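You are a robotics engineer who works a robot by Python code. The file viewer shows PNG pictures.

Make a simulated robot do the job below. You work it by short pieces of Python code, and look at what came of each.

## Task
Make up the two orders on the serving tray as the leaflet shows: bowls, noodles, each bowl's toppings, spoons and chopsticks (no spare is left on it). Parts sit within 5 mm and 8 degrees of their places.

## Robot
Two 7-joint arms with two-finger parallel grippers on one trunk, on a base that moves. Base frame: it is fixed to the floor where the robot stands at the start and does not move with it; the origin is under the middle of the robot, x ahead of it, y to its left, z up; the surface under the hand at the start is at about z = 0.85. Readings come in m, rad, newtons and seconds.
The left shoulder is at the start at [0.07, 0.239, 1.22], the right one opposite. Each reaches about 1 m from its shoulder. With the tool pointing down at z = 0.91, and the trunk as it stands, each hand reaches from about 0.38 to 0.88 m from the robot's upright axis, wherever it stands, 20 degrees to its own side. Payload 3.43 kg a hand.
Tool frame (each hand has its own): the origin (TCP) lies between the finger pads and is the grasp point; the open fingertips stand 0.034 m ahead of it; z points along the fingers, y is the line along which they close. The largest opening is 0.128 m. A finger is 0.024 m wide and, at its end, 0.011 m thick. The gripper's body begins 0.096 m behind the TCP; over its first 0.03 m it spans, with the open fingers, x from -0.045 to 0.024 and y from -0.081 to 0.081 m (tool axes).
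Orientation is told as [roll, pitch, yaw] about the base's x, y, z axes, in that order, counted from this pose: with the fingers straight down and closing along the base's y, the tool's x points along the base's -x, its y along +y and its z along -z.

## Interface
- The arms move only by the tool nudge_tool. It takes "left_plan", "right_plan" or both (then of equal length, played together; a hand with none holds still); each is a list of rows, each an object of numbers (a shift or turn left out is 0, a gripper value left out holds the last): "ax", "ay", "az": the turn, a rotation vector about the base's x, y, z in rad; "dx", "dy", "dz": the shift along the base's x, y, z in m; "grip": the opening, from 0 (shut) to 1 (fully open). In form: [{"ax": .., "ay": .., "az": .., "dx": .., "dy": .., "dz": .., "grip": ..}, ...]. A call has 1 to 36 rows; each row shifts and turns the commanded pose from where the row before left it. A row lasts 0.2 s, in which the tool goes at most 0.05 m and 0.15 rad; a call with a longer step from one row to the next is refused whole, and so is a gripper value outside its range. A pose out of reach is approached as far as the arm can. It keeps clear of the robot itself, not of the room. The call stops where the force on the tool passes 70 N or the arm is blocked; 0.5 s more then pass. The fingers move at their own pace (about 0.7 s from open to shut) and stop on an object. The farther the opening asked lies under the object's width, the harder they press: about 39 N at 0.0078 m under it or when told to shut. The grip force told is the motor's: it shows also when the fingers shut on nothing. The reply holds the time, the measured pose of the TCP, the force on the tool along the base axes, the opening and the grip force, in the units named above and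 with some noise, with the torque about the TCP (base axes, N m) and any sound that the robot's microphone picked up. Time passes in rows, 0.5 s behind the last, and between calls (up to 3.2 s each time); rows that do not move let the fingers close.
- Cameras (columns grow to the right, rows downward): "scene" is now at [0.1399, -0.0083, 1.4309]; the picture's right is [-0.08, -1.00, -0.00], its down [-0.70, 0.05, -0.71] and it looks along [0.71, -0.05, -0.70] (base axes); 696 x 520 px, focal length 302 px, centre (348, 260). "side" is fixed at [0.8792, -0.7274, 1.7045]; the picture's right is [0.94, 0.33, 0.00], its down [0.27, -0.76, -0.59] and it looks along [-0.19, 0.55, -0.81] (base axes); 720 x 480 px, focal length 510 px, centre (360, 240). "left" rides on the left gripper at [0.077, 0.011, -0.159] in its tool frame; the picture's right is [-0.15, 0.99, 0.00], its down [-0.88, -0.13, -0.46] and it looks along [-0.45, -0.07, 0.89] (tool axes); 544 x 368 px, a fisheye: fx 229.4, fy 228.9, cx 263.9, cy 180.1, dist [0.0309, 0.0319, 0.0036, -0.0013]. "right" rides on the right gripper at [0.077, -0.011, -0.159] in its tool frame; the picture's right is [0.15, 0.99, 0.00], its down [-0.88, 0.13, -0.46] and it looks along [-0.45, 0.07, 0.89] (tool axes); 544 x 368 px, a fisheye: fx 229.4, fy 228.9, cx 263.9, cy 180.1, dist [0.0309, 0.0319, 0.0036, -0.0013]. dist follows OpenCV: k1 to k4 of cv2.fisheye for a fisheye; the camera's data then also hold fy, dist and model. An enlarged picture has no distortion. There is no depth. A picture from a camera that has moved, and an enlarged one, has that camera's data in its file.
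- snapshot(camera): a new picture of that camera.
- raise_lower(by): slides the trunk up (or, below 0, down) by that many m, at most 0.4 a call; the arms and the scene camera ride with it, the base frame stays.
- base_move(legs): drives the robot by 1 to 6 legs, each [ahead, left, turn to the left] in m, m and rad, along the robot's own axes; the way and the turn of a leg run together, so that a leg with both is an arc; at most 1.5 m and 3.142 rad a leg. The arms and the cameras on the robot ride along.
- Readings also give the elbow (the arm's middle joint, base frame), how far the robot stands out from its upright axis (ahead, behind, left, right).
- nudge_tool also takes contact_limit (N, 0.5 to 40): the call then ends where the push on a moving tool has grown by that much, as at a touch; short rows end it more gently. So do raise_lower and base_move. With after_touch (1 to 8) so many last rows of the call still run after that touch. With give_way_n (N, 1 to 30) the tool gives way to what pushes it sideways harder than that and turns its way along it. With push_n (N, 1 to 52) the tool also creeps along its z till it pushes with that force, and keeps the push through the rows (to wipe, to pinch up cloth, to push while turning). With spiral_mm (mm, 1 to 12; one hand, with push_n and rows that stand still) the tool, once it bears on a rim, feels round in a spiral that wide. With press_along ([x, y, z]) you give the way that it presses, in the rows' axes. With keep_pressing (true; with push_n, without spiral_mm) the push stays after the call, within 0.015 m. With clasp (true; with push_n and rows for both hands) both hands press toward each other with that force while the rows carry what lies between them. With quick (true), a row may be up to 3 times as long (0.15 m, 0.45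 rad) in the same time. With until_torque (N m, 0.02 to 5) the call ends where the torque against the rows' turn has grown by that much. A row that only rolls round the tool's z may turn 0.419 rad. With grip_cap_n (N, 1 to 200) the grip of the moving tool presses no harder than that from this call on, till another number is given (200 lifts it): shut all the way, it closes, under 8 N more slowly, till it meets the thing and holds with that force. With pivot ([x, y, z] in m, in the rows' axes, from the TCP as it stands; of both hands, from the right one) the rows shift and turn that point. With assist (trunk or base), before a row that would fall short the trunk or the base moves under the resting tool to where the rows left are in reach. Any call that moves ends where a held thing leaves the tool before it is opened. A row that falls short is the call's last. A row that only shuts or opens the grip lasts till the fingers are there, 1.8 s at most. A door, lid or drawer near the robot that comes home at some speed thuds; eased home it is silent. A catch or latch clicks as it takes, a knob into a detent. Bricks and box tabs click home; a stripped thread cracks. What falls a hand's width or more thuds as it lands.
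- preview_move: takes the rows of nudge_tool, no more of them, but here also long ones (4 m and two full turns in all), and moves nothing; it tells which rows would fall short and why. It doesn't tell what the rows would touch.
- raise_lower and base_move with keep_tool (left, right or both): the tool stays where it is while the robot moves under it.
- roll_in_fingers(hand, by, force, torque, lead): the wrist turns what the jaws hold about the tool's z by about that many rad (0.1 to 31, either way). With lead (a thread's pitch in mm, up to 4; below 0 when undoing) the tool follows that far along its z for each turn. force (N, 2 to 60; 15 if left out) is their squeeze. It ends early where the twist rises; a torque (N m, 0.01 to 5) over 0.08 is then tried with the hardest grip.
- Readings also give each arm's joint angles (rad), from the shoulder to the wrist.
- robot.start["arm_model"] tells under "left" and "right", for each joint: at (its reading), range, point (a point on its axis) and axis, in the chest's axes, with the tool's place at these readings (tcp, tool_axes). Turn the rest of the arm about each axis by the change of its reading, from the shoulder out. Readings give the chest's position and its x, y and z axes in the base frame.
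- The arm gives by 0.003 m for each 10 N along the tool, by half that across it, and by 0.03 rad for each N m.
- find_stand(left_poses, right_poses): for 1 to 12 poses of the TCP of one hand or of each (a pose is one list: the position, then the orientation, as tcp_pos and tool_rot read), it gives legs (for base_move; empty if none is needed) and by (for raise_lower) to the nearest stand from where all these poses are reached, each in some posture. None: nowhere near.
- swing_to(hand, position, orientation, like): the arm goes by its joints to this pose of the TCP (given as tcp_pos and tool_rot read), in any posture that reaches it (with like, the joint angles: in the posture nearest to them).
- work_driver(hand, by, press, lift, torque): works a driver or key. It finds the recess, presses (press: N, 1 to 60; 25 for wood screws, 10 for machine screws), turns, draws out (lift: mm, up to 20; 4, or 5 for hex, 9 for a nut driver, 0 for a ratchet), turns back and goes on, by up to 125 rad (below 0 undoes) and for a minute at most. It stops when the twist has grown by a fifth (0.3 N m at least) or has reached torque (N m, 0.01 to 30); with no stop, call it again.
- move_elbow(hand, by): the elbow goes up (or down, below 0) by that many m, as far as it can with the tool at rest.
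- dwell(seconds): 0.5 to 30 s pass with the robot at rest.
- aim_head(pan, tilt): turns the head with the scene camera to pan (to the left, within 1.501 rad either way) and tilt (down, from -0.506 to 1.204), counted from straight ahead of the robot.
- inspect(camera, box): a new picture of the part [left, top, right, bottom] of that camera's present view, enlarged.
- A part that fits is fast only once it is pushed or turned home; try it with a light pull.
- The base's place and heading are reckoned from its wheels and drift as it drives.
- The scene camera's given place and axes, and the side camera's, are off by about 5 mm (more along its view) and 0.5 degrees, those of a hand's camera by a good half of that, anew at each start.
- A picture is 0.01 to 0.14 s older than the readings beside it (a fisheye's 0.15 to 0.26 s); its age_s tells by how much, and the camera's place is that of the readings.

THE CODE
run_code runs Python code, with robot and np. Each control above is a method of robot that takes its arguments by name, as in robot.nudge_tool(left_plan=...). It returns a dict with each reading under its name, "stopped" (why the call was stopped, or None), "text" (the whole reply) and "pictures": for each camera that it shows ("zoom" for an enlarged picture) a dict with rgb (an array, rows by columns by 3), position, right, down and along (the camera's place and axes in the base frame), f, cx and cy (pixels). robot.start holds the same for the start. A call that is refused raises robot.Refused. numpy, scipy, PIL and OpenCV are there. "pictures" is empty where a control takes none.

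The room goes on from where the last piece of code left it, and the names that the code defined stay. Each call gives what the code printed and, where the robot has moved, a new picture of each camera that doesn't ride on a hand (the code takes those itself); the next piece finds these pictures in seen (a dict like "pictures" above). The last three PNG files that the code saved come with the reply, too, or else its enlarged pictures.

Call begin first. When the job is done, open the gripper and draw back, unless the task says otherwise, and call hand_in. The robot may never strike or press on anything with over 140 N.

Request:
begin()

```text
The code runs in /workdir/runs/start0.
time: 0.0
left_tcp_pos: [0.7203, 0.0702, 1.1561]
left_tool_rot: [0.001, 0.003, -0.001]
left_ft_force: [0.0, -0.3, -1.0]
left_ft_torque: [0.01, 0.0, -0.03]
left_opening: 0.1279
left_gripper_force: 0.0
left_joint angles: [1.649, 0.194, -1.168, 1.094, 1.44, -1.976, 0.888]
left_elbow: [0.4926, 0.2945, 1.2674]
right_tcp_pos: [0.4657, -0.3817, 1.1494]
right_tool_rot: [0.001, 0.004, 0.0]
right_ft_force: [-0.1, 0.1, -1.4]
right_ft_torque: [-0.03, 0.0, 0.03]
right_opening: 0.128
right_gripper_force: 0.0
right_joint angles: [-0.323, 2.267, 0.382, 2.087, 2.147, -1.241, 0.668]
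right_elbow: [0.1868, -0.5583, 1.4801]
trunk travel left (down, up): [-0.7, 0.24]
robot x, y, heading: [0.0034, -0.0003, 0.001]
stands out: [0.777, 0.299, 0.378, 0.651]
chest position: [0.0048, -0.0017, 1.2193]
chest axes: [[1.0, 0.0, -0.004], [0.0, 1.0, 0.0013], [0.004, -0.0013, 1.0]]
head pan, tilt: [-0.077, 0.773]
at 0 s; pictures: scene, side
```

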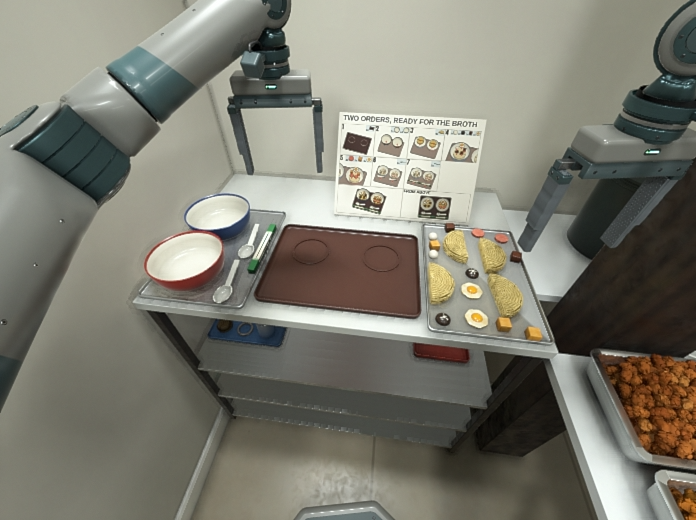

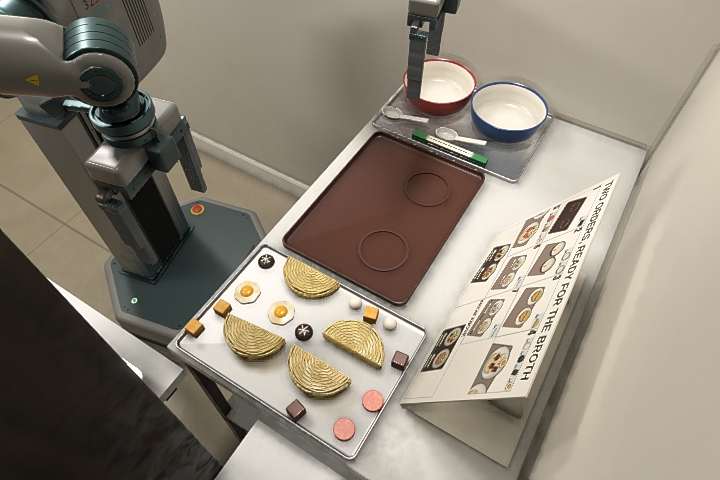

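```python
from PIL import Image
import cv2
def save(p,name):
    Image.fromarray(p['rgb']).save(name)
r=robot.inspect(camera='scene',box=[328,105,492,228])
print(r['text'])
p=r['pictures']['zoom']; print(p['rgb'].shape, {k:v for k,v in p.items() if k!='rgb'})
save(p,'a.png')
print(robot.start.keys())
```

```text
4.23 times; it has an f, cx and cy of its own
(520, 696, 3) {'position': array([ 0.1399, -0.0083,  1.4309]), 'right': array([-0.076 , -0.9971, -0.001 ]), 'down': array([-0.6997,  0.054 , -0.7124]), 'along': array([ 0.7104, -0.0534, -0.7018]), 'f': 1278.1, 'cx': 85.9, 'cy': 655.3, 'age_s': 0.032}
dict_keys(['stopped', 'text', 'time', 'left_tcp_pos', 'left_tool_rot', 'left_ft_force', 'left_ft_torque', 'left_opening', 'left_gripper_force', 'left_joint angles', 'left_elbow', 'right_tcp_pos', 'right_tool_rot', 'right_ft_force', 'right_ft_torque', 'right_opening', 'right_gripper_force', 'right_joint angles', 'right_elbow', 'trunk travel left (down, up)', 'robot x, y, heading', 'stands out', 'chest position', 'chest axes', 'head pan, tilt', 'pictures', 'arm_model'])
at 0 s; pictures: a.png
```

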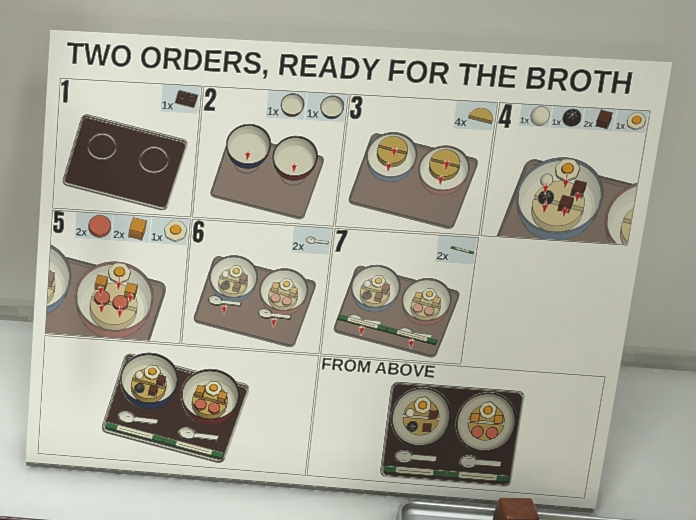

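```python
def zoom(cam,box,name=None):
    r=robot.inspect(camera=cam,box=list(box)); p=r['pictures']['zoom']
    if name: save(p,name)
    return p
z1=zoom('scene',[400,180,475,228],'a.png')
z2=zoom('scene',[410,120,490,175],'b.png')
z3=zoom('scene',[330,145,410,200],'c.png')
```

```text
at 0 s; pictures: a.png, b.png, c.png
```

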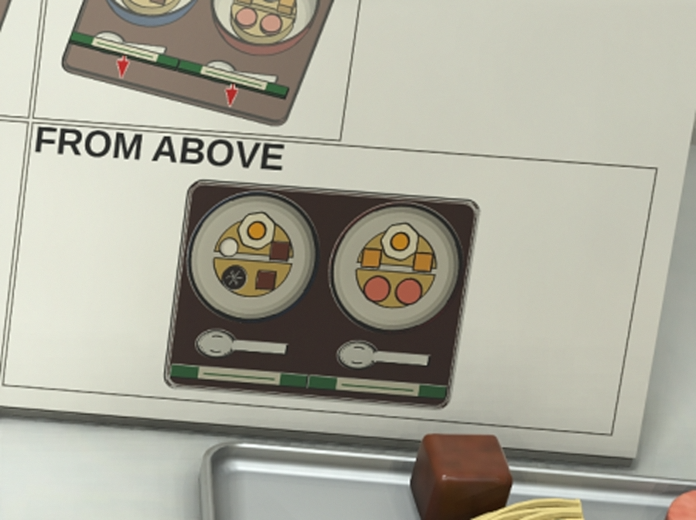

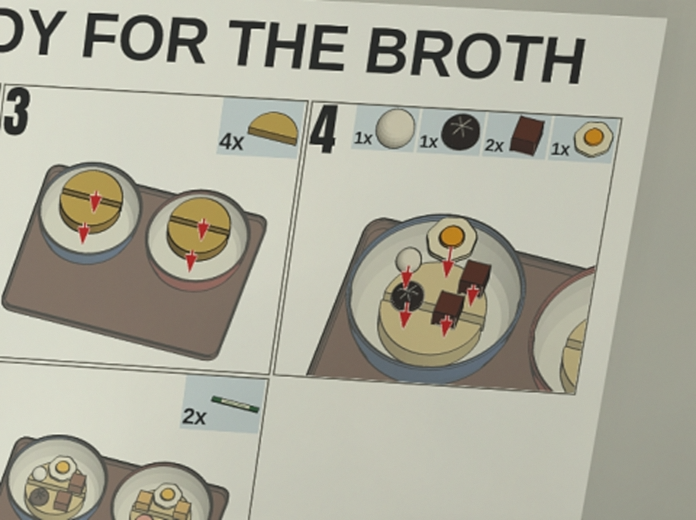

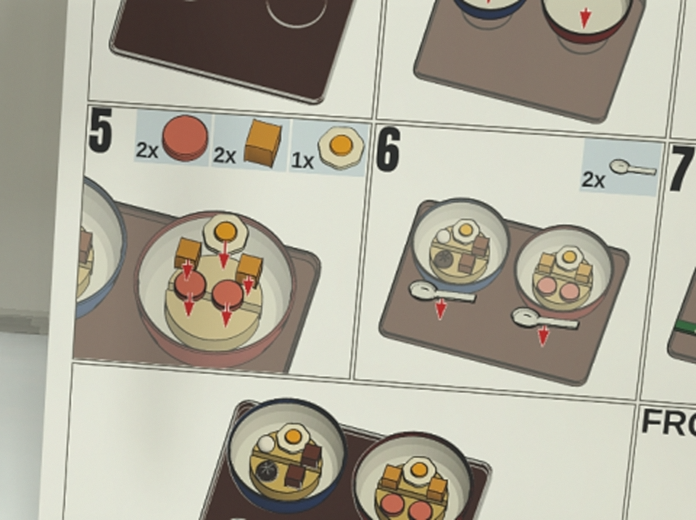

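```python
z1=zoom('scene',[125,180,300,315],'a.png')
z2=zoom('scene',[400,210,575,350],'b.png')
z3=zoom('side',[160,230,440,470],'c.png')
```

```text
at 0 s; pictures: a.png, b.png, c.png
```

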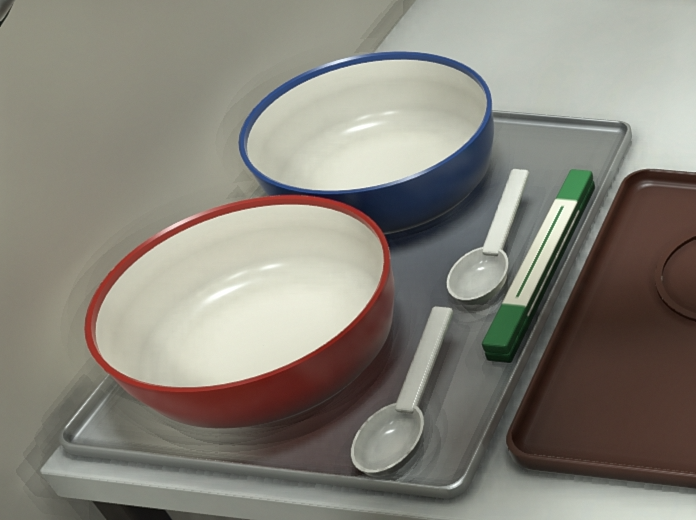

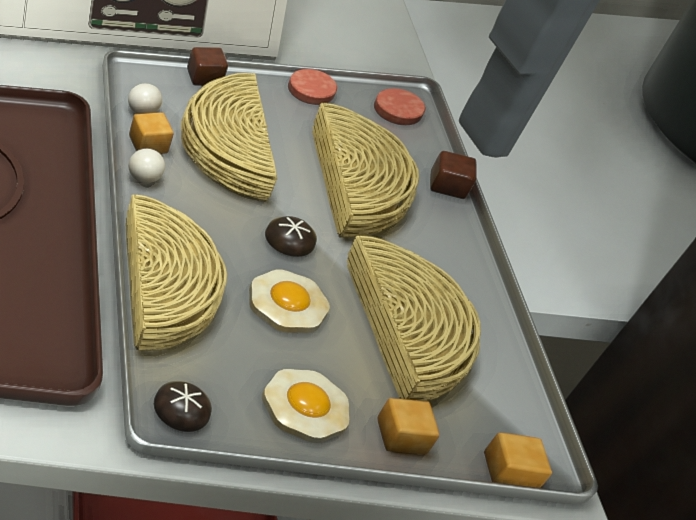

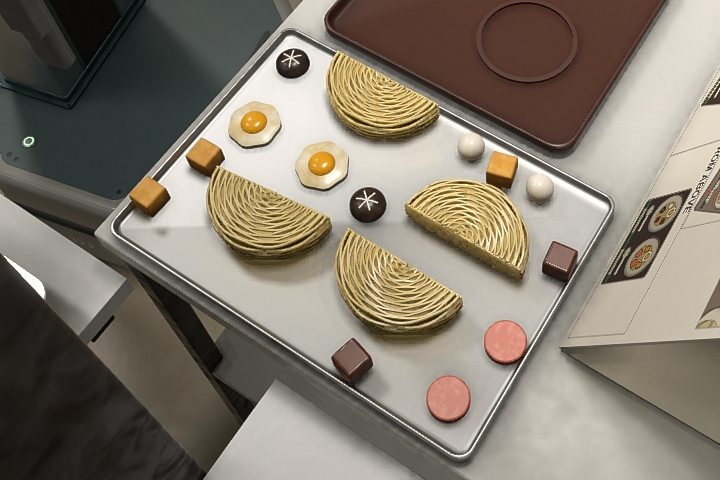

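```python
z1=zoom('side',[365,45,560,190],'a.png')
pl=robot.snapshot(camera='left')['pictures']['left']; save(pl,'b.png')
pr=robot.snapshot(camera='right')['pictures']['right']; save(pr,'c.png')
print({k:v for k,v in pl.items() if k!='rgb'})
print({k:v for k,v in pr.items() if k!='rgb'})
print(robot.start['arm_model'])
for c in robot.start['pictures']: print(c,{k:v for k,v in robot.start['pictures'][c].items() if k!='rgb'})
```

```text
{'position': array([0.6437, 0.0814, 1.316 ]), 'right': array([0.1468, 0.9892, 0.0028]), 'down': array([ 0.8811, -0.132 ,  0.454 ]), 'along': array([ 0.4494, -0.0641, -0.891 ]), 'f': 229.4, 'cx': 263.9, 'cy': 180.1, 'fy': 228.9, 'dist': array([ 0.0309,  0.0319,  0.0036, -0.0013]), 'model': 'fisheye', 'age_s': 0.248}
{'position': array([ 0.3894, -0.3936,  1.3082]), 'right': array([-0.1472,  0.9892,  0.0024]), 'down': array([0.8811, 0.13  , 0.4547]), 'along': array([ 0.4495,  0.0691, -0.8906]), 'f': 229.4, 'cx': 263.9, 'cy': 180.1, 'fy': 228.9, 'dist': array([ 0.0309,  0.0319,  0.0036, -0.0013]), 'model': 'fisheye', 'age_s': 0.19}
{'left': {'at': [1.64986, 0.19443, -1.1678, 1.09415, 1.44059, -1.97519, 0.88837], 'range': [[-1.15192, 2.96706], [-0.40143, 2.56563], [-2.56563, 2.56563], [0.03491, 2.51327], [-2.86234, 2.86234], [-2.00713, 2.00713], [-3.00197, 3.00197]], 'point': [[0.0651, 0.1649, 0.0004], [0.0651, 0.241, 0.0003], [0.1907, 0.2659, 0.0107], [0.4887, 0.2944, 0.0484], [0.577, 0.2368, 0.0876], [0.7091, 0.0736, 0.1788], [0.7095, 0.0736, 0.1238]], 'axis': [[0.0, -1.0, 0.0013], [-0.083, 0.0013, 0.9965], [-0.9778, -0.1934, -0.0812], [0.1519, -0.3859, -0.9099], [-0.5772, 0.7127, -0.3986], [-0.7759, -0.6309, -0.0045], [-0.0071, 0.0015, 1.0]], 'slides': [False, False, False, False, False, False, False], 'tcp': [0.7108, 0.0733, -0.0572], 'tool_axes':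 [[-1.0, -0.0002, -0.0071], [-0.0002, 1.0, -0.0015], [0.0071, -0.0015, -1.0]]}, 'right': {'at': [-0.32358, 2.26701, 0.38205, 2.08759, 2.14623, -1.24163, 0.66846], 'range': [[-1.15192, 2.96706], [-0.40143, 2.56563], [-2.56563, 2.56563], [0.03491, 2.51327], [-2.86234, 2.86234], [-2.00713, 2.00713], [-3.00197, 3.00197]], 'point': [[0.0651, -0.1617, 0.0008], [0.0651, -0.2378, 0.0009], [0.091, -0.3364, 0.0793], [0.1831, -0.5584, 0.2615], [0.2846, -0.5131, 0.2442], [0.455, -0.3789, 0.1712], [0.4554, -0.379, 0.1162]], 'axis': [[0.0, -1.0, 0.0013], [-0.9494, 0.0004, 0.3142], [0.2015, -0.7665, 0.6098], [-0.1302, 0.5961, 0.7923], [0.7445, 0.5865, -0.3189], [0.6202, -0.7844, 0.0053], [0.0069, -0.0013, -1.0]], 'slides': [False, False, False, False, False, False, False], 'tcp': [0.4567, -0.3792, -0.0648], 'tool_axes': [[-1.0, -0.0005, -0.0069], [-0.0005, 1.0, -0.0013], [0.0069, -0.0013, -1.0]]}}
scene {'position': array([ 0.1399, -0.0083,  1.4309]), 'right': array([-0.076 , -0.9971, -0.001 ]), 'down': array([-0.6997,  0.054 , -0.7124]), 'along': array([ 0.7104, -0.0534, -0.7018]), 'f': 302.3, 'cx': 348.0, 'cy': 260.0, 'age_s': 0.032}
right {'position': array([ 0.3894, -0.3936,  1.3082]), 'right': array([-0.1472,  0.9892,  0.0024]), 'down': array([0.8811, 0.13  , 0.4547]), 'along': array([ 0.4495,  0.0691, -0.8906]), 'f': 229.4, 'cx': 263.9, 'cy': 180.1, 'fy': 228.9, 'dist': array([ 0.0309,  0.0319,  0.0036, -0.0013]), 'model': 'fisheye', 'age_s': 0.19}
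left {'position': array([0.6437, 0.0814, 1.316 ]), 'right': array([0.1468, 0.9892, 0.0028]), 'down': array([ 0.8811, -0.132 ,  0.454 ]), 'along': array([ 0.4494, -0.0641, -0.891 ]), 'f': 229.4, 'cx': 263.9, 'cy': 180.1, 'fy': 228.9, 'dist': array([ 0.0309,  0.0319,  0.0036, -0.0013]), 'model': 'fisheye', 'age_s': 0.248}
side {'position': array([ 0.8792, -0.7274,  1.7045]), 'right': array([0.9433, 0.3319, 0.    ]), 'down': array([ 0.269 , -0.7646, -0.5856]), 'along': array([-0.1944,  0.5524, -0.8106]), 'f': 510.4, 'cx': 360.0, 'cy': 240.0, 'age_s': 0.092}
at 0 s; pictures: a.png, b.png, c.png
```

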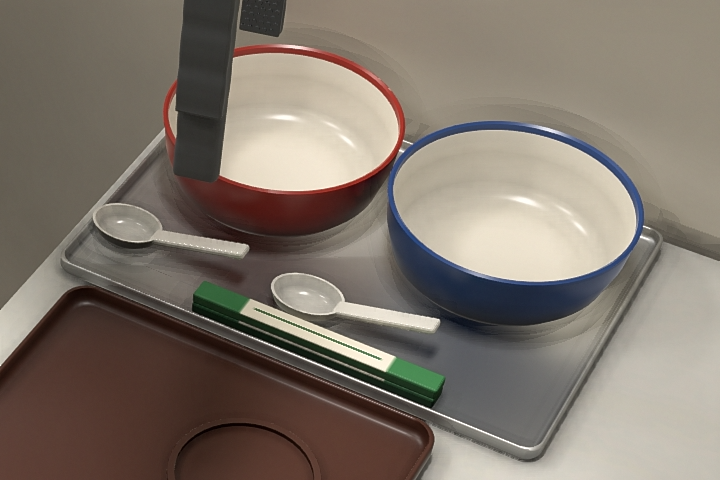

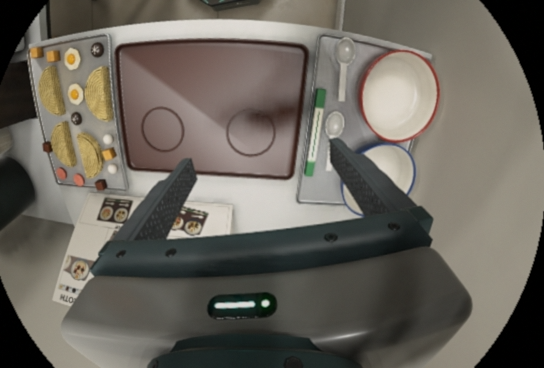

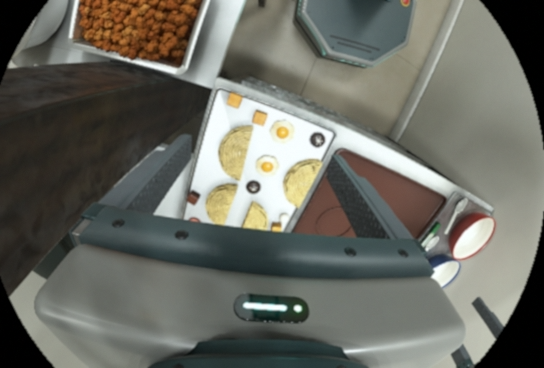

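```python
import numpy as np
from scipy.spatial.transform import Rotation as Rot
np.set_printoptions(precision=4,suppress=True,linewidth=160)
def camR(p): 
    M=np.array([p['right'],p['down'],p['along']],float)
    U,S,Vt=np.linalg.svd(M); return U@Vt
def ray(p,u,v):
    f=p['f']; fy=p.get('fy',f)
    x=(u-p['cx'])/f; y=(v-p['cy'])/fy
    if p.get('model')=='fisheye':
        k=p['dist']; td=np.hypot(x,y); t=td
        for _ in range(20):
            t=t-(t*(1+k[0]*t**2+k[1]*t**4+k[2]*t**6+k[3]*t**8)-td)/(1+3*k[0]*t**2+5*k[1]*t**4+7*k[2]*t**6+9*k[3]*t**8)
        d=np.array([np.sin(t)*x/max(td,1e-9),np.sin(t)*y/max(td,1e-9),np.cos(t)])
    else:
        d=np.array([x,y,1.0]); d/=np.linalg.norm(d)
    return np.array(p['position'],float),camR(p).T@d
def proj(p,X):
    X=np.atleast_2d(np.array(X,float)); c=(X-np.array(p['position']))@camR(p).T
    f=p['f']; fy=p.get('fy',f)
    if p.get('model')=='fisheye':
        k=p['dist']; r=np.hypot(c[:,0],c[:,1]); t=np.arctan2(r,c[:,2]); td=t*(1+k[0]*t**2+k[1]*t**4+k[2]*t**6+k[3]*t**8)
        s=td/np.maximum(r,1e-9)
        return np.stack([p['cx']+f*c[:,0]*s,p['cy']+fy*c[:,1]*s],1)
    return np.stack([p['cx']+f*c[:,0]/c[:,2],p['cy']+fy*c[:,1]/c[:,2]],1)
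def onz(p,u,v,z):
    o,d=ray(p,u,v); return o+d*(z-o[2])/d[2]
def tri(*obs):
    A=np.zeros((3,3)); b=np.zeros(3); rs=[]
    for p,u,v in obs:
        o,d=ray(p,u,v); P=np.eye(3)-np.outer(d,d); A+=P; b+=P@o; rs.append((o,P))
    X=np.linalg.solve(A,b)
    return X,[round(float(np.linalg.norm(P@(X-o))),4) for o,P in rs]
S0=robot.start['pictures']['scene']; D0=robot.start['pictures']['side']
print('ring R',tri((S0,380.5,258.5),(D0,384,250),(pl,162.5,129)))
print('ring L',tri((S0,310.5,252),(D0,427,189),(pl,250.5,132)))
print('egg',tri((S0,476.5,317),(D0,246.5,290.5),(pl,72,59),(pr,282,131)))
print('mush',tri((S0,443,318),(D0,266,260.5),(pl,97,49),(pr,318,139)))
print('leaflet TL',tri((S0,339.5,112),(D0,620,173)))
print('leaflet TR',tri((S0,486.5,119.5),(D0,526,397)))
print('leaflet BR',tri((S0,469,226),(D0,402,405)))
for n,uv in dict(FL=(254,300),FR=(421,319),BR=(419,235),BL=(286,224)).items(): print(n,onz(S0,*uv,0.86))
```

```text
ring R (array([ 0.7257, -0.1486,  0.849 ]), [0.0066, 0.0037, 0.0062])
ring L (array([0.7664, 0.0423, 0.848 ]), [0.0083, 0.0033, 0.0065])
egg (array([ 0.5086, -0.3338,  0.8554]), [0.008, 0.0015, 0.002, 0.008])
mush (array([ 0.5126, -0.2573,  0.8547]), [0.0076, 0.0024, 0.0032, 0.0067])
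leaflet TL (array([ 1.0842, -0.0572,  1.1115]), [0.0041, 0.0041])
leaflet TR (array([ 0.9979, -0.4701,  1.111 ]), [0.0028, 0.0028])
leaflet BR (array([ 0.8541, -0.4409,  0.8448]), [0.0008, 0.0008])
FL [0.6001 0.1809 0.86  ]
FR [ 0.517  -0.2008  0.86  ]
BR [ 0.8061 -0.2676  0.86  ]
BL [0.889  0.1256 0.86  ]
at 0 s; pictures: none, as the robot has not moved
```

```python
r=robot.aim_head(pan=0.9,tilt=0.6); print(r['text']); 
PL=robot.snapshot(camera='scene')['pictures']['scene']; save(PL,'a.png')
r=robot.aim_head(pan=-0.9,tilt=0.6); 
PR=robot.snapshot(camera='scene')['pictures']['scene']; save(PR,'b.png')
r=robot.aim_head(pan=-0.2,tilt=1.1); 
PD=robot.snapshot(camera='scene')['pictures']['scene']; save(PD,'c.png')
r=robot.aim_head(pan=-0.25,tilt=0.5); 
```

```text
time: 1.6
left_tcp_pos: [0.7205, 0.0702, 1.1562]
left_tool_rot: [0.001, 0.003, -0.001]
left_ft_force: [0.2, 0.3, 1.1]
left_ft_torque: [-0.01, 0.0, 0.01]
left_opening: 0.1279
left_gripper_force: 0.0
left_joint angles: [1.651, 0.194, -1.168, 1.091, 1.44, -1.976, 0.887]
left_elbow: [0.4957, 0.2907, 1.2684]
right_tcp_pos: [0.4661, -0.3818, 1.1492]
right_tool_rot: [0.001, 0.004, 0.0]
right_ft_force: [-0.5, 0.1, -0.2]
right_ft_torque: [0.01, -0.01, -0.02]
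right_opening: 0.128
right_gripper_force: 0.1
right_joint angles: [-0.325, 2.267, 0.382, 2.086, 2.147, -1.241, 0.667]
right_elbow: [0.1857, -0.5594, 1.4786]
trunk travel left (down, up): [-0.7, 0.24]
robot x, y, heading: [0.0034, -0.0003, 0.001]
stands out: [0.778, 0.299, 0.377, 0.651]
chest position: [0.0048, -0.0017, 1.2193]
chest axes: [[1.0, 0.0, -0.004], [0.0, 1.0, 0.0013], [0.004, -0.0013, 1.0]]
head pan, tilt: [0.901, 0.602]
at 7 s; pictures: scene, side, a.png, b.png, c.png
```

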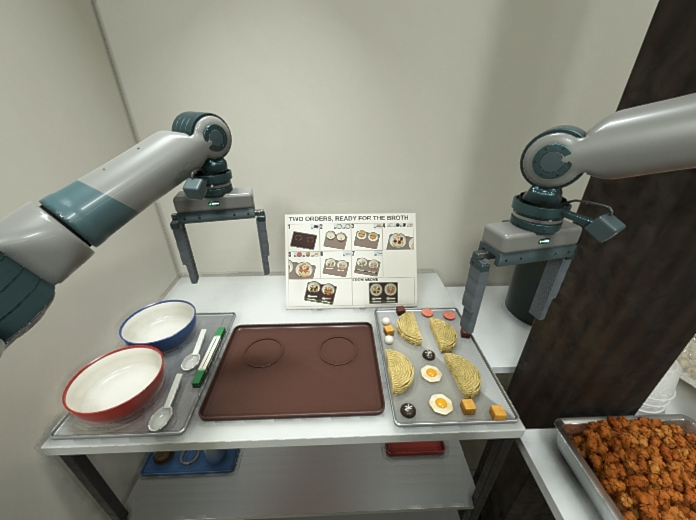

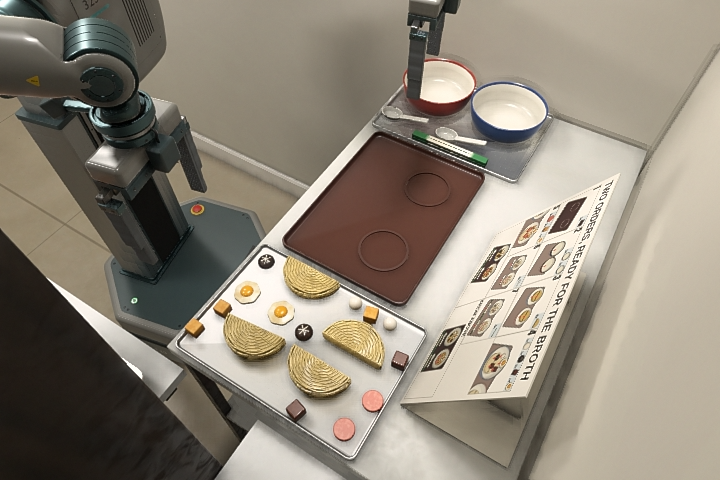

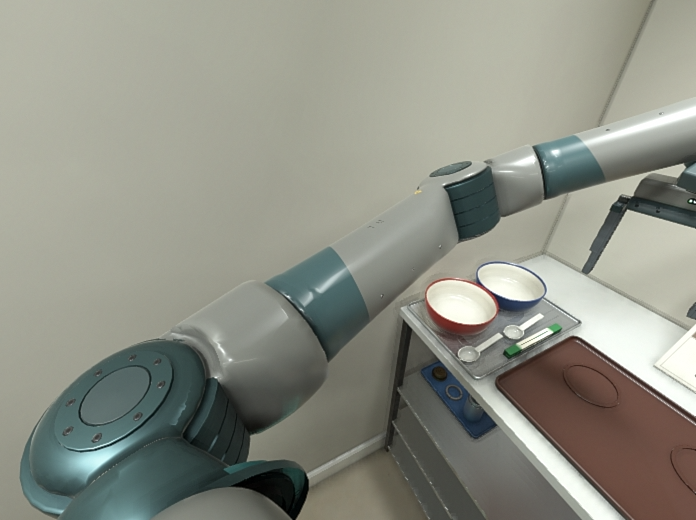

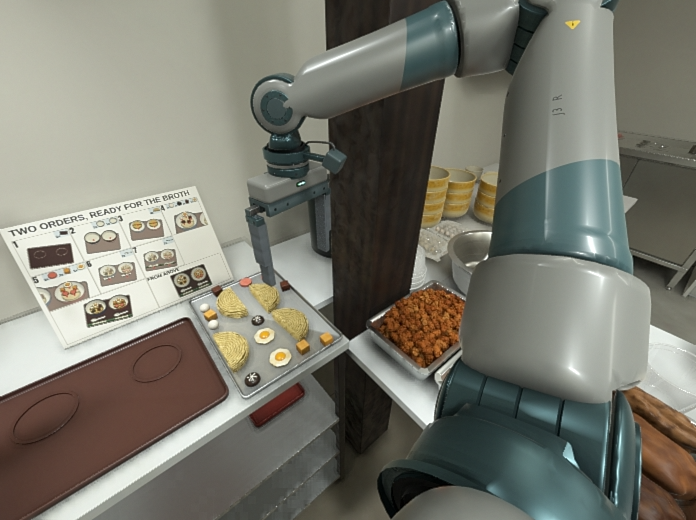

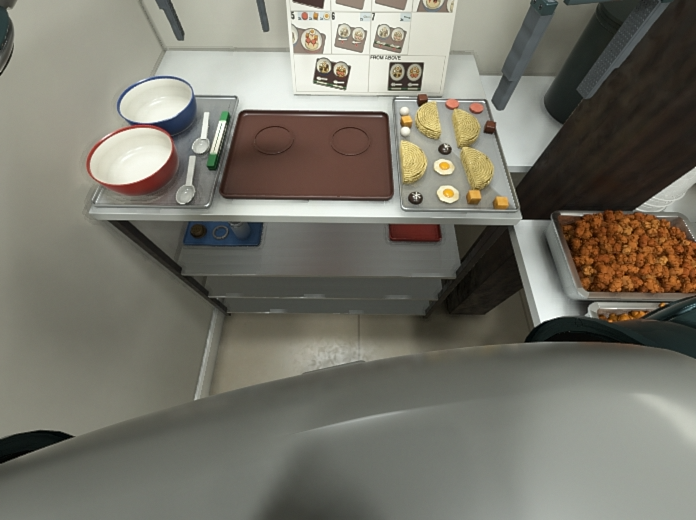

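```python
A0=np.radians(-12.0)
def T(X,a=None):
    a=A0 if a is None else a
    X=np.array(X); c,s=np.cos(a),np.sin(a)
    return np.array([c*X[0]+s*X[1],-s*X[0]+c*X[1],X[2]])
for n,(p,u,v,z) in dict(wall1=(PD,210,396,0),wall2=(PD,225,315,0),wall3=(S0,190,515,0),wall4=(S0,230,418,0),tFL=(PD,88,211,0.845),tFR=(PD,521,212,0.845),tBL=(PD,165,51,0.845),tBR=(PD,474,55,.845),
   pil1=(PD,446,313,0),pil2=(PD,486,313,0),pil3=(PR,360,454,0),pil4=(PR,388,428,0),pil5=(PR,346,440,0),t2a=(PD,509,222,0.8),t2b=(PD,535,325,0.8)).items():
    X=onz(p,u,v,z); print(n,X,T(X))
print('t2 corner',tri((PR,349,343),(S0,545,355),(PD,509,221)))
print('t3 corner',tri((S0,539,296),(D0,260,419)))
# pillar edges as bearings
for p,u,v in [(PR,326,10),(PR,333,300),(PR,446,90),(PR,409,290),(seen['scene'],660,0),(seen['scene'],507,392),(PD,660,20),(PD,516,185)]:
    o,d=ray(p,u,v); print(T(o)[:2],np.degrees(np.arctan2(T(d)[1],T(d)[0])))
for u,v in [(0,232),(240,440)]:
    o,d=ray(D0,u,v); print(T(o)[:2],np.degrees(np.arctan2(T(d)[1],T(d)[0])))
```

```text
wall1 [0.2984 0.5477 0.    ] [0.178  0.5978 0.    ]
wall2 [0.6446 0.4782 0.    ] [0.5311 0.6018 0.    ]
wall3 [0.3156 0.5557 0.    ] [0.1931 0.6092 0.    ]
wall4 [0.6388 0.4768 0.    ] [0.5257 0.5992 0.    ]
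tFL [0.637  0.4817 0.845 ] [0.5229 0.6036 0.845 ]
tFR [ 0.4382 -0.4788  0.845 ] [ 0.5281 -0.3772  0.845 ]
tBL [1.2483 0.353  0.845 ] [1.1476 0.6048 0.845 ]
tBR [ 1.0296 -0.6069  0.845 ] [ 1.1333 -0.3795  0.845 ]
pil1 [ 0.4432 -0.5589  0.    ] [ 0.5497 -0.4546  0.    ]
pil2 [ 0.4049 -0.7465  0.    ] [ 0.5513 -0.646   0.    ]
pil3 [ 0.4434 -0.5811  0.    ] [ 0.5545 -0.4762  0.    ]
pil4 [ 0.4069 -0.7512  0.    ] [ 0.5542 -0.6502  0.    ]
pil5 [ 0.5273 -0.5882  0.    ] [ 0.638  -0.4657  0.    ]
t2a [ 0.4424 -0.4746  0.8   ] [ 0.5314 -0.3722  0.8   ]
t2b [ 0.1991 -0.4176  0.8   ] [ 0.2816 -0.3671  0.8   ]
t2 corner (array([ 0.5299, -0.6064,  0.6305]), [0.0057, 0.0084, 0.0062])
t3 corner (array([ 0.6147, -0.5415,  0.7987]), [0.0142, 0.0142])
[ 0.1253 -0.0485] -36.38956783469269
[ 0.1253 -0.0485] -35.945662893427645
[ 0.1253 -0.0485] -55.47767447321052
[ 0.1253 -0.0485] -54.48722673494811
[0.1491 0.0061] -40.84519260600315
[0.1491 0.0061] -40.56673269792003
[0.1197 0.0103] -41.17947093301838
[0.1197 0.0103] -39.07173147963042
[ 1.0112 -0.5287] 171.07762299084038
[ 1.0112 -0.5287] 162.64802268673108
at 7 s; pictures: none, as the robot has not moved
```

```python
R0=np.diag([-1.,1.,-1.])
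def rpy2R(rpy): return Rot.from_euler('xyz',rpy).as_matrix()@R0
def R2rpy(R): return Rot.from_matrix(R@R0).as_euler('xyz')
ST={}
def upd(r):
    for k,v in r.items():
        if k not in('pictures','text'): ST[k]=v
    return r
upd(r)
def pose(h): return np.array(ST[h+'_tcp_pos'],float),rpy2R(ST[h+'_tool_rot'])
def rows_to(p0,Ra,p1,Rb,step=0.035,rstep=0.12,grip=None,nmin=1):
    dp=np.array(p1)-p0; rv=Rot.from_matrix(Rb@Ra.T).as_rotvec()
    n=int(max(nmin,np.ceil(np.linalg.norm(dp)/step),np.ceil(np.linalg.norm(rv)/rstep)))
    rows=[]
    for i in range(n):
        d=dict(dx=float(dp[0]/n),dy=float(dp[1]/n),dz=float(dp[2]/n),ax=float(rv[0]/n),ay=float(rv[1]/n),az=float(rv[2]/n))
        if grip is not None: d['grip']=float(grip)
        rows.append(d)
    return rows
def nudge(h,rows,**kw):
    r=None
    for i in range(0,len(rows),36):
        r=upd(robot.nudge_tool(**{h+'_plan':rows[i:i+36]},**kw))
        if r['stopped']: print('STOPPED',r['stopped']); break
    return r
def brief(h):
    p,R=pose(h)
    print(h,'pos',p,'T',T(p),'rpy deg',np.degrees(ST[h+'_tool_rot']).round(1),'F',ST[h+'_ft_force'],'open',ST[h+'_opening'],'gf',ST[h+'_gripper_force'],'elbowT',T(ST[h+'_elbow']).round(3),'t',ST['time'])
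def goto(h,p1=None,R1=None,step=0.035,rstep=0.12,grip=None,**kw):
    p0,Ra=pose(h)
    if p1 is None: p1=p0
    if R1 is None: R1=Ra
    return nudge(h,rows_to(p0,Ra,np.array(p1,float),R1,step,rstep,grip),**kw)
pv=robot.preview_move(right_plan=[dict(dy=0.14,dx=-0.02)]); print(pv['text']); print(pv.keys())
r=goto('right',[0.45,-0.24,1.15]); brief('right'); print(r['text'])
```

```text
every row is in reach
dict_keys(['stopped', 'text', 'every row is in reach', 'pictures'])
right pos [ 0.4505 -0.2398  1.1506] T [ 0.4905 -0.1409  1.1506] rpy deg [0.1 0.2 0. ] F [0.0, 0.8, -0.2] open 0.128 gf 0.0 elbowT [ 0.368 -0.442  1.492] t 9.0
time: 9.0
left_tcp_pos: [0.7203, 0.0703, 1.1563]
left_tool_rot: [0.001, 0.003, -0.001]
left_ft_force: [0.1, -0.7, 0.4]
left_ft_torque: [-0.01, -0.01, 0.0]
left_opening: 0.1279
left_gripper_force: 0.0
left_joint angles: [1.651, 0.194, -1.168, 1.093, 1.44, -1.976, 0.888]
left_elbow: [0.4957, 0.2907, 1.2684]
right_tcp_pos: [0.4505, -0.2398, 1.1506]
right_tool_rot: [0.001, 0.004, 0.0]
right_ft_force: [0.0, 0.8, -0.2]
right_ft_torque: [0.02, 0.0, -0.03]
right_opening: 0.128
right_gripper_force: 0.0
right_joint angles: [-0.562, 2.407, 0.792, 2.21, 2.161, -1.21, 1.075]
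right_elbow: [0.2685, -0.5087, 1.4916]
right joints allow a turn about the tool's z of: [2.094, -4.189]
trunk travel left (down, up): [-0.7, 0.24]
robot x, y, heading: [0.0034, -0.0003, 0.001]
stands out: [0.778, 0.299, 0.378, 0.595]
chest position: [0.005, -0.0013, 1.2195]
chest axes: [[1.0, 0.0, -0.0041], [0.0, 1.0, 0.001], [0.0041, -0.001, 1.0]]
head pan, tilt: [-0.248, 0.501]
at 9 s; pictures: scene, side
```

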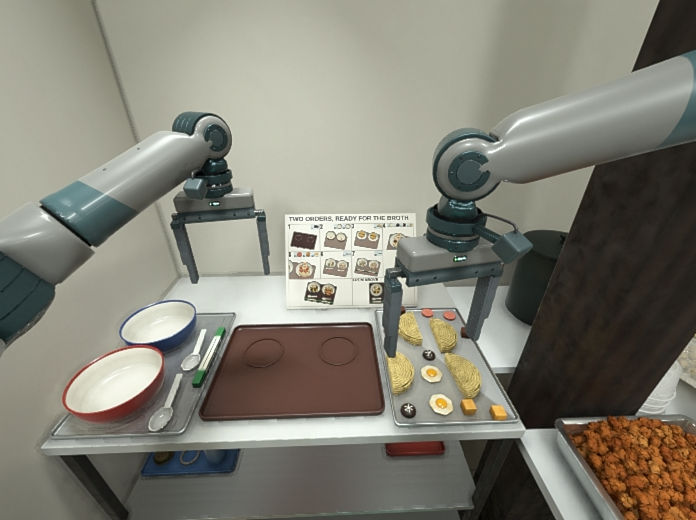

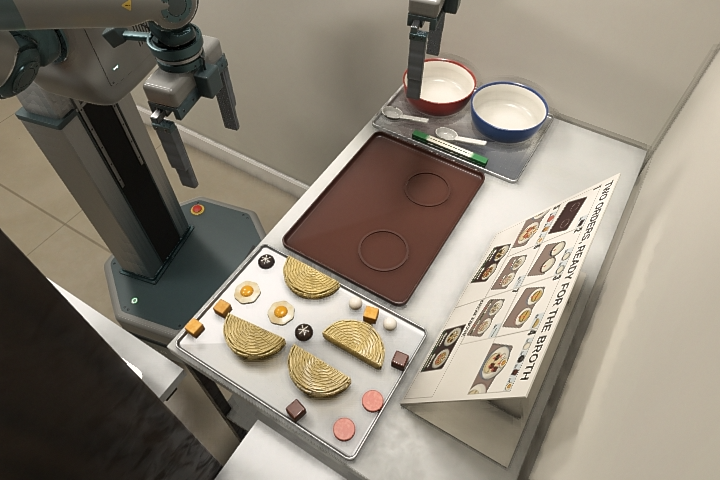

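```python
r=upd(robot.base_move(legs=[[0.095,0.055,-0.21]])); print(r['text'])
AM=robot.start['arm_model']
def fk(h,q,chest=None):
    m=AM[h]; Rm=np.eye(3); t=np.zeros(3); pts=[]
    for i in range(7):
        ax=np.array(m['axis'][i]); ax=ax/np.linalg.norm(ax); p=np.array(m['point'][i])
        pts.append(Rm@p+t)
        Ri=Rot.from_rotvec(ax*(q[i]-m['at'][i])).as_matrix()
        t=Rm@(p-Ri@p)+t; Rm=Rm@Ri
    tcp=Rm@np.array(m['tcp'])+t; Rt=Rm@np.array(m['tool_axes']).T
    cp,ca=chest if chest else (np.array(ST['chest position']),np.array(ST['chest axes']).T)
    return cp+ca@tcp, ca@Rt, np.array([cp+ca@p for p in pts])
for h in('left','right'):
    p,R,pts=fk(h,ST[h+'_joint angles']); print(h,p,pose(h)[0],np.degrees(R2rpy(R)),'\n',np.array([T(x) for x in pts]))
r=upd(robot.aim_head(pan=0,tilt=0.75))
```

```text
time: 10.7
left_tcp_pos: [0.8224, -0.0338, 1.1539]
left_tool_rot: [0.002, 0.004, -0.206]
left_ft_force: [1.1, -0.4, -0.2]
left_ft_torque: [0.01, 0.01, -0.02]
left_opening: 0.1279
left_gripper_force: 0.1
left_joint angles: [1.649, 0.192, -1.169, 1.091, 1.44, -1.976, 0.887]
left_elbow: [0.6425, 0.2273, 1.2665]
right_tcp_pos: [0.4929, -0.2823, 1.15]
right_tool_rot: [0.004, 0.003, -0.207]
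right_ft_force: [0.3, -0.3, -1.0]
right_ft_torque: [-0.02, 0.03, -0.02]
right_opening: 0.128
right_gripper_force: 0.1
right_joint angles: [-0.564, 2.41, 0.792, 2.208, 2.162, -1.21, 1.075]
right_elbow: [0.2583, -0.5066, 1.4908]
trunk travel left (down, up): [-0.7, 0.24]
robot x, y, heading: [0.1006, 0.0427, -0.206]
stands out: [0.78, 0.299, 0.378, 0.594]
chest position: [0.1073, 0.0417, 1.2205]
chest axes: [[0.9787, -0.2053, -0.0055], [0.2053, 0.9787, 0.0008], [0.0052, -0.0019, 1.0]]
head pan, tilt: [-0.248, 0.501]
left [ 0.8176 -0.033   1.1584] [ 0.8224 -0.0338  1.1539] [  0.067    0.0448 -11.8698] 
 [[0.1609 0.2282 1.2207]
 [0.1607 0.3043 1.2206]
 [0.2864 0.3292 1.2303]
 [0.5846 0.3577 1.2661]
 [0.6734 0.3003 1.3045]
 [0.8068 0.1374 1.3944]
 [0.8067 0.1376 1.3394]]
right [ 0.489  -0.2804  1.1528] [ 0.4929 -0.2823  1.15  ] [ -0.0116   0.1015 -11.8422] 
 [[ 0.1618 -0.0984  1.2208]
 [ 0.162  -0.1745  1.2209]
 [ 0.2135 -0.2603  1.3017]
 [ 0.3612 -0.4428  1.491 ]
 [ 0.4357 -0.3612  1.4699]
 [ 0.5369 -0.1726  1.3889]
 [ 0.5369 -0.1727  1.3339]]
at 12 s; pictures: scene, side
```

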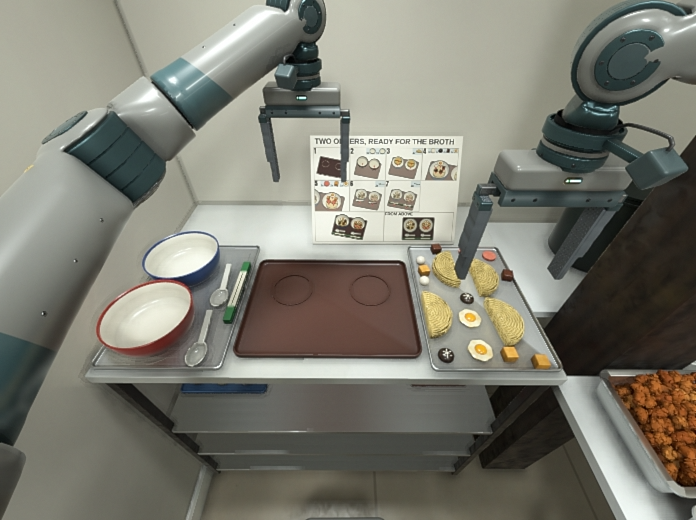

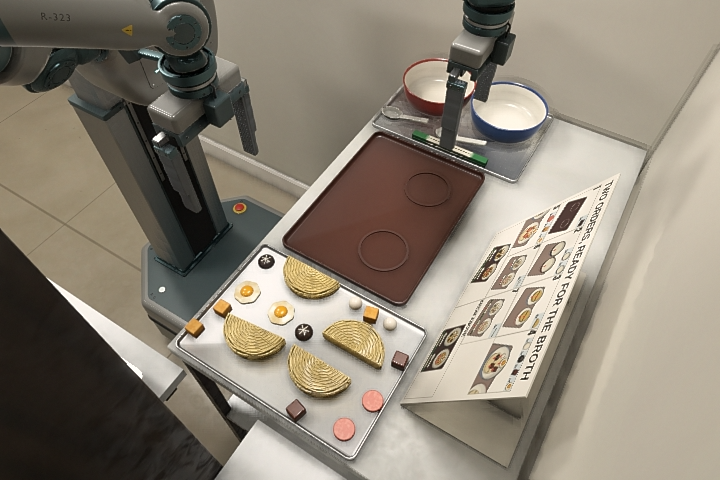

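```python
RT=Rot.from_euler('z',A0).as_matrix()   # table -> base
def B(X): return RT@np.array(X,float)
def RTool(yaw=0,pitch=0,roll=0): # degrees, table frame
    return RT@Rot.from_euler('xyz',[roll,pitch,yaw],degrees=True).as_matrix()@R0
def tpose(h):
    p,R=pose(h); return T(p),Rot.from_matrix(RT.T@R@R0).as_euler('xyz',degrees=True)
def clear(h,q=None):
    p,R,pts=fk(h,ST[h+'_joint angles'] if q is None else q); P=np.array([T(x) for x in pts])
    S=[]
    for a,b,ra,rb in[(P[1],P[3],.08,.09),(P[3],P[5],.085,.055),(P[5],P[6],.065,.06)]:
        for t in np.linspace(0,1,8): S.append((a+(b-a)*t,ra+(rb-ra)*t))
    for loc,rr in[((0,.06,-.11),.04),((0,-.06,-.11),.04),((.077,0,-.165),.035),((0,.07,0),.015),((0,-.07,0),.015)]:
        S.append((T(p+R@np.array(loc)),rr))
    w=min(0.60-x[1]-rr for x,rr in S)
    pil=min(np.hypot(max(0.548-x[0],0,x[0]-0.70),max(x[1]+0.452,0,-0.66-x[1]))-rr for x,rr in S)
    return round(w,3),round(pil,3)
def brief(h):
    p,e=tpose(h)
    print(h,'T',p,'rpy',e.round(1),'F',ST[h+'_ft_force'],'open',ST[h+'_opening'],'gf',ST[h+'_gripper_force'],'elb',T(ST[h+'_elbow']).round(2),'clr',clear(h),'q',np.round(ST[h+'_joint angles'],2),'t',ST['time'])
class Halt(Exception): pass
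def mv(h,pT=None,R=None,step=0.035,rstep=0.12,chunk=4,grip=None,fix=True,lim=0.03,**kw):
    p0,Ra=pose(h)
    p1=p0 if pT is None else B(pT); R1=Ra if R is None else R
    rows=rows_to(p0,Ra,p1,R1,step,rstep,grip)
    c0=min(clear(h))
    for i in range(0,len(rows),chunk):
        r=nudge(h,rows[i:i+chunk],**kw)
        if r['stopped']: brief(h); raise Halt(r['stopped'])
        c=min(clear(h))
        if c<lim and c<c0-0.001: brief(h); raise Halt('clearance')
        c0=c
    if fix:
        p,Rn=pose(h); e=np.linalg.norm(p-p1); a=np.linalg.norm(Rot.from_matrix(R1@Rn.T).as_rotvec())
        if e>0.012 or a>0.06: brief(h); print(r['text'][-600:]); raise Halt('fell short %.3f %.3f'%(e,a))
        if e>0.0008 or a>0.008: r=nudge(h,rows_to(p,Rn,p1,R1,step,rstep))
    return r
brief('left'); brief('right')
mv('left',[0.70,0.25,1.16],RTool(0)); brief('left')
mv('right',[0.70,-0.13,1.13],RTool(0,-25)); brief('right')
```

```text
left T [0.8101 0.137  1.1566] rpy [0.1 0.2 0.2] F [0.5, 0.4, -0.2] open 0.1279 gf 0.0 elb [0.58 0.36 1.26] clr (np.float64(0.152), np.float64(0.5)) q [ 1.65  0.19 -1.17  1.09  1.44 -1.98  0.89] t 11.8
right T [ 0.5406 -0.1738  1.1505] rpy [0.2 0.1 0.1] F [0.3, -0.5, -0.7] open 0.128 gf 0.1 elb [ 0.36 -0.44  1.49] clr (np.float64(0.673), np.float64(0.087)) q [-0.56  2.41  0.79  2.21  2.16 -1.21  1.08] t 11.8
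left T [0.7172 0.2304 1.1623] rpy [0.1 0.2 0.2] F [-0.8, -0.5, -0.7] open 0.1279 gf 0.0 elb [0.53 0.5  1.32] clr (np.float64(0.006), np.float64(0.584)) q [ 1.84  0.55 -1.5   1.59  1.8  -1.77  1.07] t 13.8
Traceback (most recent call last):
  File "code10", line 39, in <module>
    mv('left',[0.70,0.25,1.16],RTool(0)); brief('left')
    ~~^^^^^^^^^^^^^^^^^^^^^^^^^^^^^^^^^^
  File "code10", line 31, in mv
    if c<lim and c<c0-0.001: brief(h); raise Halt('clearance')
                                       ^^^^^^^^^^^^^^^^^^^^^^^
Halt: clearance
at 14 s; pictures: scene, side
```

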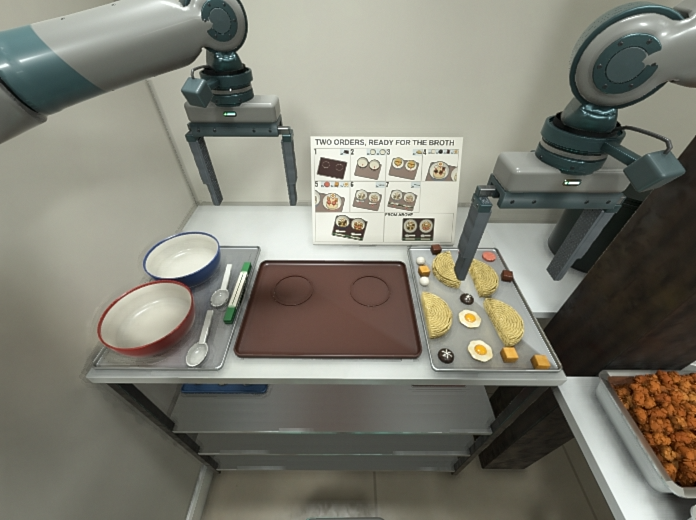

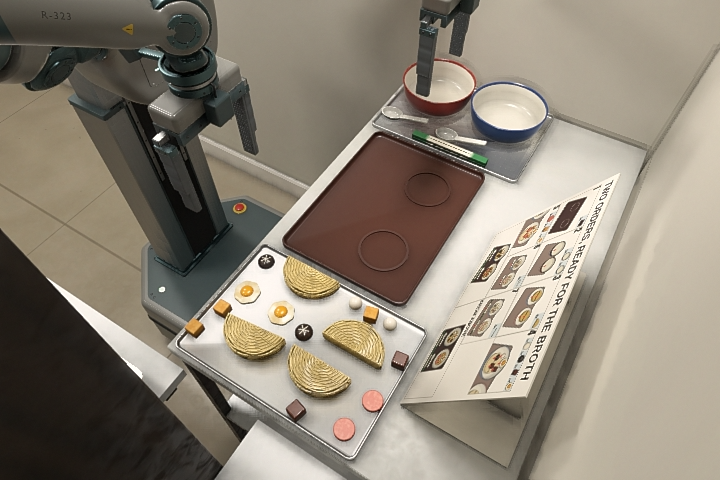

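```python
r=upd(robot.move_elbow(hand='left',by=0.22)); print(r['stopped'], r['text'][:200]); brief('left')
def jac(h,q):
    p,R,_=fk(h,q); J=np.zeros((6,7))
    for i in range(7):
        q2=np.array(q,float); q2[i]+=1e-4; p2,R2,_=fk(h,q2)
        J[:3,i]=(p2-p)/1e-4; J[3:,i]=Rot.from_matrix(R2@R.T).as_rotvec()/1e-4
    return p,R,J
def predict(h,p1,R1,q=None,n=None):
    q=np.array(ST[h+'_joint angles'] if q is None else q,float); rg=np.array(AM[h]['range'])
    p0,Ra,_=fk(h,q); rv=Rot.from_matrix(R1@Ra.T).as_rotvec(); out=[]
    n=n or int(max(2,np.linalg.norm(p1-p0)/0.03,np.linalg.norm(rv)/0.12))
    for k in range(1,n+1):
        pt=p0+(p1-p0)*k/n; Rk=Rot.from_rotvec(rv*k/n).as_matrix()@Ra
        for it in range(3):
            p,R,J=jac(h,q); e=np.r_[pt-p,Rot.from_matrix(Rk@R.T).as_rotvec()]
            dq=J.T@np.linalg.solve(J@J.T+1e-5*np.eye(6),e)
            bad=((q+dq)<rg[:,0]+.02)|((q+dq)>rg[:,1]-.02)
            if bad.any():
                J[:,bad]=0; dq=J.T@np.linalg.solve(J@J.T+1e-4*np.eye(6),e)
            q=np.clip(q+dq,rg[:,0],rg[:,1])
        out.append(q.copy())
    return out
qs=predict('left',B([0.7172,0.2304,1.1623]),RTool(0),q=[1.65,0.19,-1.17,1.09,1.44,-1.98,0.89]); print(qs[-1],clear('left',qs[-1]))
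```

```text
None time: 15.8
left_tcp_pos: [0.7474, 0.0754, 1.1613]
left_tool_rot: [0.002, 0.003, -0.208]
left_ft_force: [0.2, 0.2, 0.1]
left_ft_torque: [0.0, 0.0, -0.03]
left_opening: 0.1279
left_gripper_force: 0.1
le
left T [0.7154 0.2291 1.1613] rpy [0.1 0.2 0.1] F [0.2, 0.2, 0.1] open 0.1279 gf 0.1 elb [0.45 0.42 1.51] clr (np.float64(0.094), np.float64(0.583)) q [ 2.42  0.31 -2.49  1.59  2.45 -1.15  0.69] t 15.8
[ 1.6453  0.5082 -1.1938  1.5679  1.641  -1.9839  1.0843] (np.float64(0.023), np.float64(0.583))
at 16 s; pictures: scene, side
```

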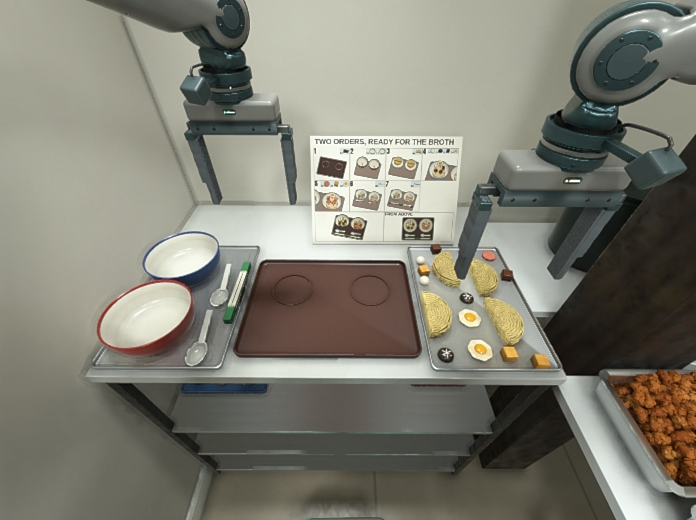

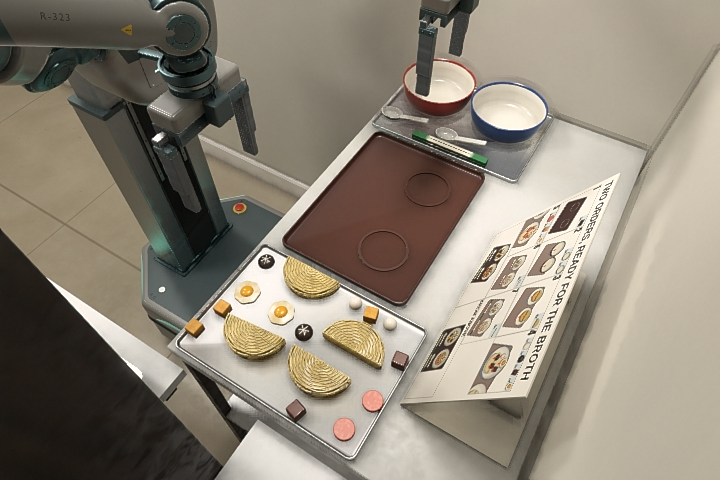

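```python
from scipy.optimize import least_squares
def iks(h,pT,R,n=40,chest=None,seed=0):
    rg=np.array(AM[h]['range']); rs=np.random.RandomState(seed); out=[]; p1=B(pT)
    for k in range(n):
        q0=rg[:,0]+(rg[:,1]-rg[:,0])*rs.uniform(.1,.9,7)
        def f(q):
            p,Rq,pts=fk(h,q,chest); return np.r_[p-p1,0.3*Rot.from_matrix(Rq@R.T).as_rotvec()]
        s=least_squares(f,q0,bounds=(rg[:,0]+.05,rg[:,1]-.05),max_nfev=40)
        if np.linalg.norm(s.fun)<1e-3: out.append((s.x,T(fk(h,s.x,chest)[2][3]),clear(h,s.x)))
    return out
import time
t0=time.time()
for pT in([0.63,0.40,0.91],[0.79,0.40,0.91],[0.63,0.40,1.03]):
    o=iks('left',pT,RTool(0),n=30); o.sort(key=lambda a:a[1][1]); print(pT,len(o))
    for a in o[:7]: print('  ',a[0].round(2),a[1].round(2),a[2])
print(time.time()-t0)
```

```text
[0.63, 0.4, 0.91] 16
   [ 2.04 -0.35  2.47  1.96  1.33  0.77  1.84] [0.54 0.18 1.38] (np.float64(0.1), np.float64(0.54))
   [ 2.04 -0.35  2.47  1.96  1.33  0.77  1.84] [0.54 0.18 1.38] (np.float64(0.099), np.float64(0.54))
   [ 2.04 -0.35  2.48  1.96  1.33  0.77  1.84] [0.54 0.18 1.38] (np.float64(0.1), np.float64(0.541))
   [ 2.05 -0.34  2.48  1.96  1.32  0.76  1.85] [0.54 0.18 1.38] (np.float64(0.1), np.float64(0.542))
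   [ 2.05 -0.34  2.49  1.96  1.31  0.75  1.85] [0.54 0.18 1.39] (np.float64(0.1), np.float64(0.544))
   [ 2.06 -0.33  2.5   1.96 -1.84 -0.74 -1.29] [0.53 0.19 1.39] (np.float64(0.1), np.float64(0.547))
   [ 2.05  0.82 -2.49  1.96  1.7  -0.95  0.94] [0.44 0.6  1.34] (np.float64(-0.094), np.float64(0.752))
[0.79, 0.4, 0.91] 18
   [ 1.15 -0.35  1.01  1.34 -1.08 -1.85 -0.81] [0.54 0.18 1.07] (np.float64(0.1), np.float64(0.546))
   [ 1.76 -0.35  2.14  1.34  1.26  1.13  2.27] [0.57 0.18 1.28] (np.float64(0.1), np.float64(0.546))
   [ 1.76 -0.35  2.14  1.34 -1.89 -1.13 -0.87] [0.57 0.18 1.28] (np.float64(0.1), np.float64(0.546))
   [ 1.77 -0.34  2.16  1.34 -1.91 -1.12 -0.86] [0.57 0.19 1.28] (np.float64(0.1), np.float64(0.549))
   [ 1.14 -0.34  0.98  1.34  2.09  1.87  2.35] [0.54 0.19 1.06] (np.float64(0.1), np.float64(0.549))
   [ 1.07 -0.29  0.83  1.34 -0.93 -1.95 -0.74] [0.54 0.2  1.04] (np.float64(0.1), np.float64(0.566))
   [ 1.91 -0.21  2.5   1.34  0.91  0.91  2.42] [0.57 0.24 1.34] (np.float64(0.1), np.float64(0.597))
[0.63, 0.4, 1.03] 13
   [ 2.3  -0.35  2.48  1.97 -2.14 -0.85 -1.08] [0.48 0.18 1.47] (np.float64(0.1), np.float64(0.544))
   [ 2.3  -0.34  2.49  1.97  1.    0.85  2.06] [0.48 0.18 1.48] (np.float64(0.1), np.float64(0.546))
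   [ 2.32 -0.32  2.51  1.97 -2.17 -0.83 -1.06] [0.48 0.19 1.48] (np.float64(0.1), np.float64(0.552))
   [ 2.32 -0.32  2.51  1.97 -2.17 -0.82 -1.05] [0.48 0.19 1.48] (np.float64(0.1), np.float64(0.554))
   [ 2.32 -0.32  2.51  1.97  0.97  0.82  2.09] [0.48 0.19 1.48] (np.float64(0.1), np.float64(0.554))
   [-0.71  2.48  0.38  1.97  2.1  -0.89  0.71] [0.41 0.56 1.46] (np.float64(-0.047), np.float64(0.752))
   [ 1.26  0.96 -1.02  1.97 -1.62  1.91 -2.19] [0.42 0.64 1.15] (np.float64(-0.129), np.float64(0.752))
10.551098585128784
at 16 s; pictures: none, as the robot has not moved
```

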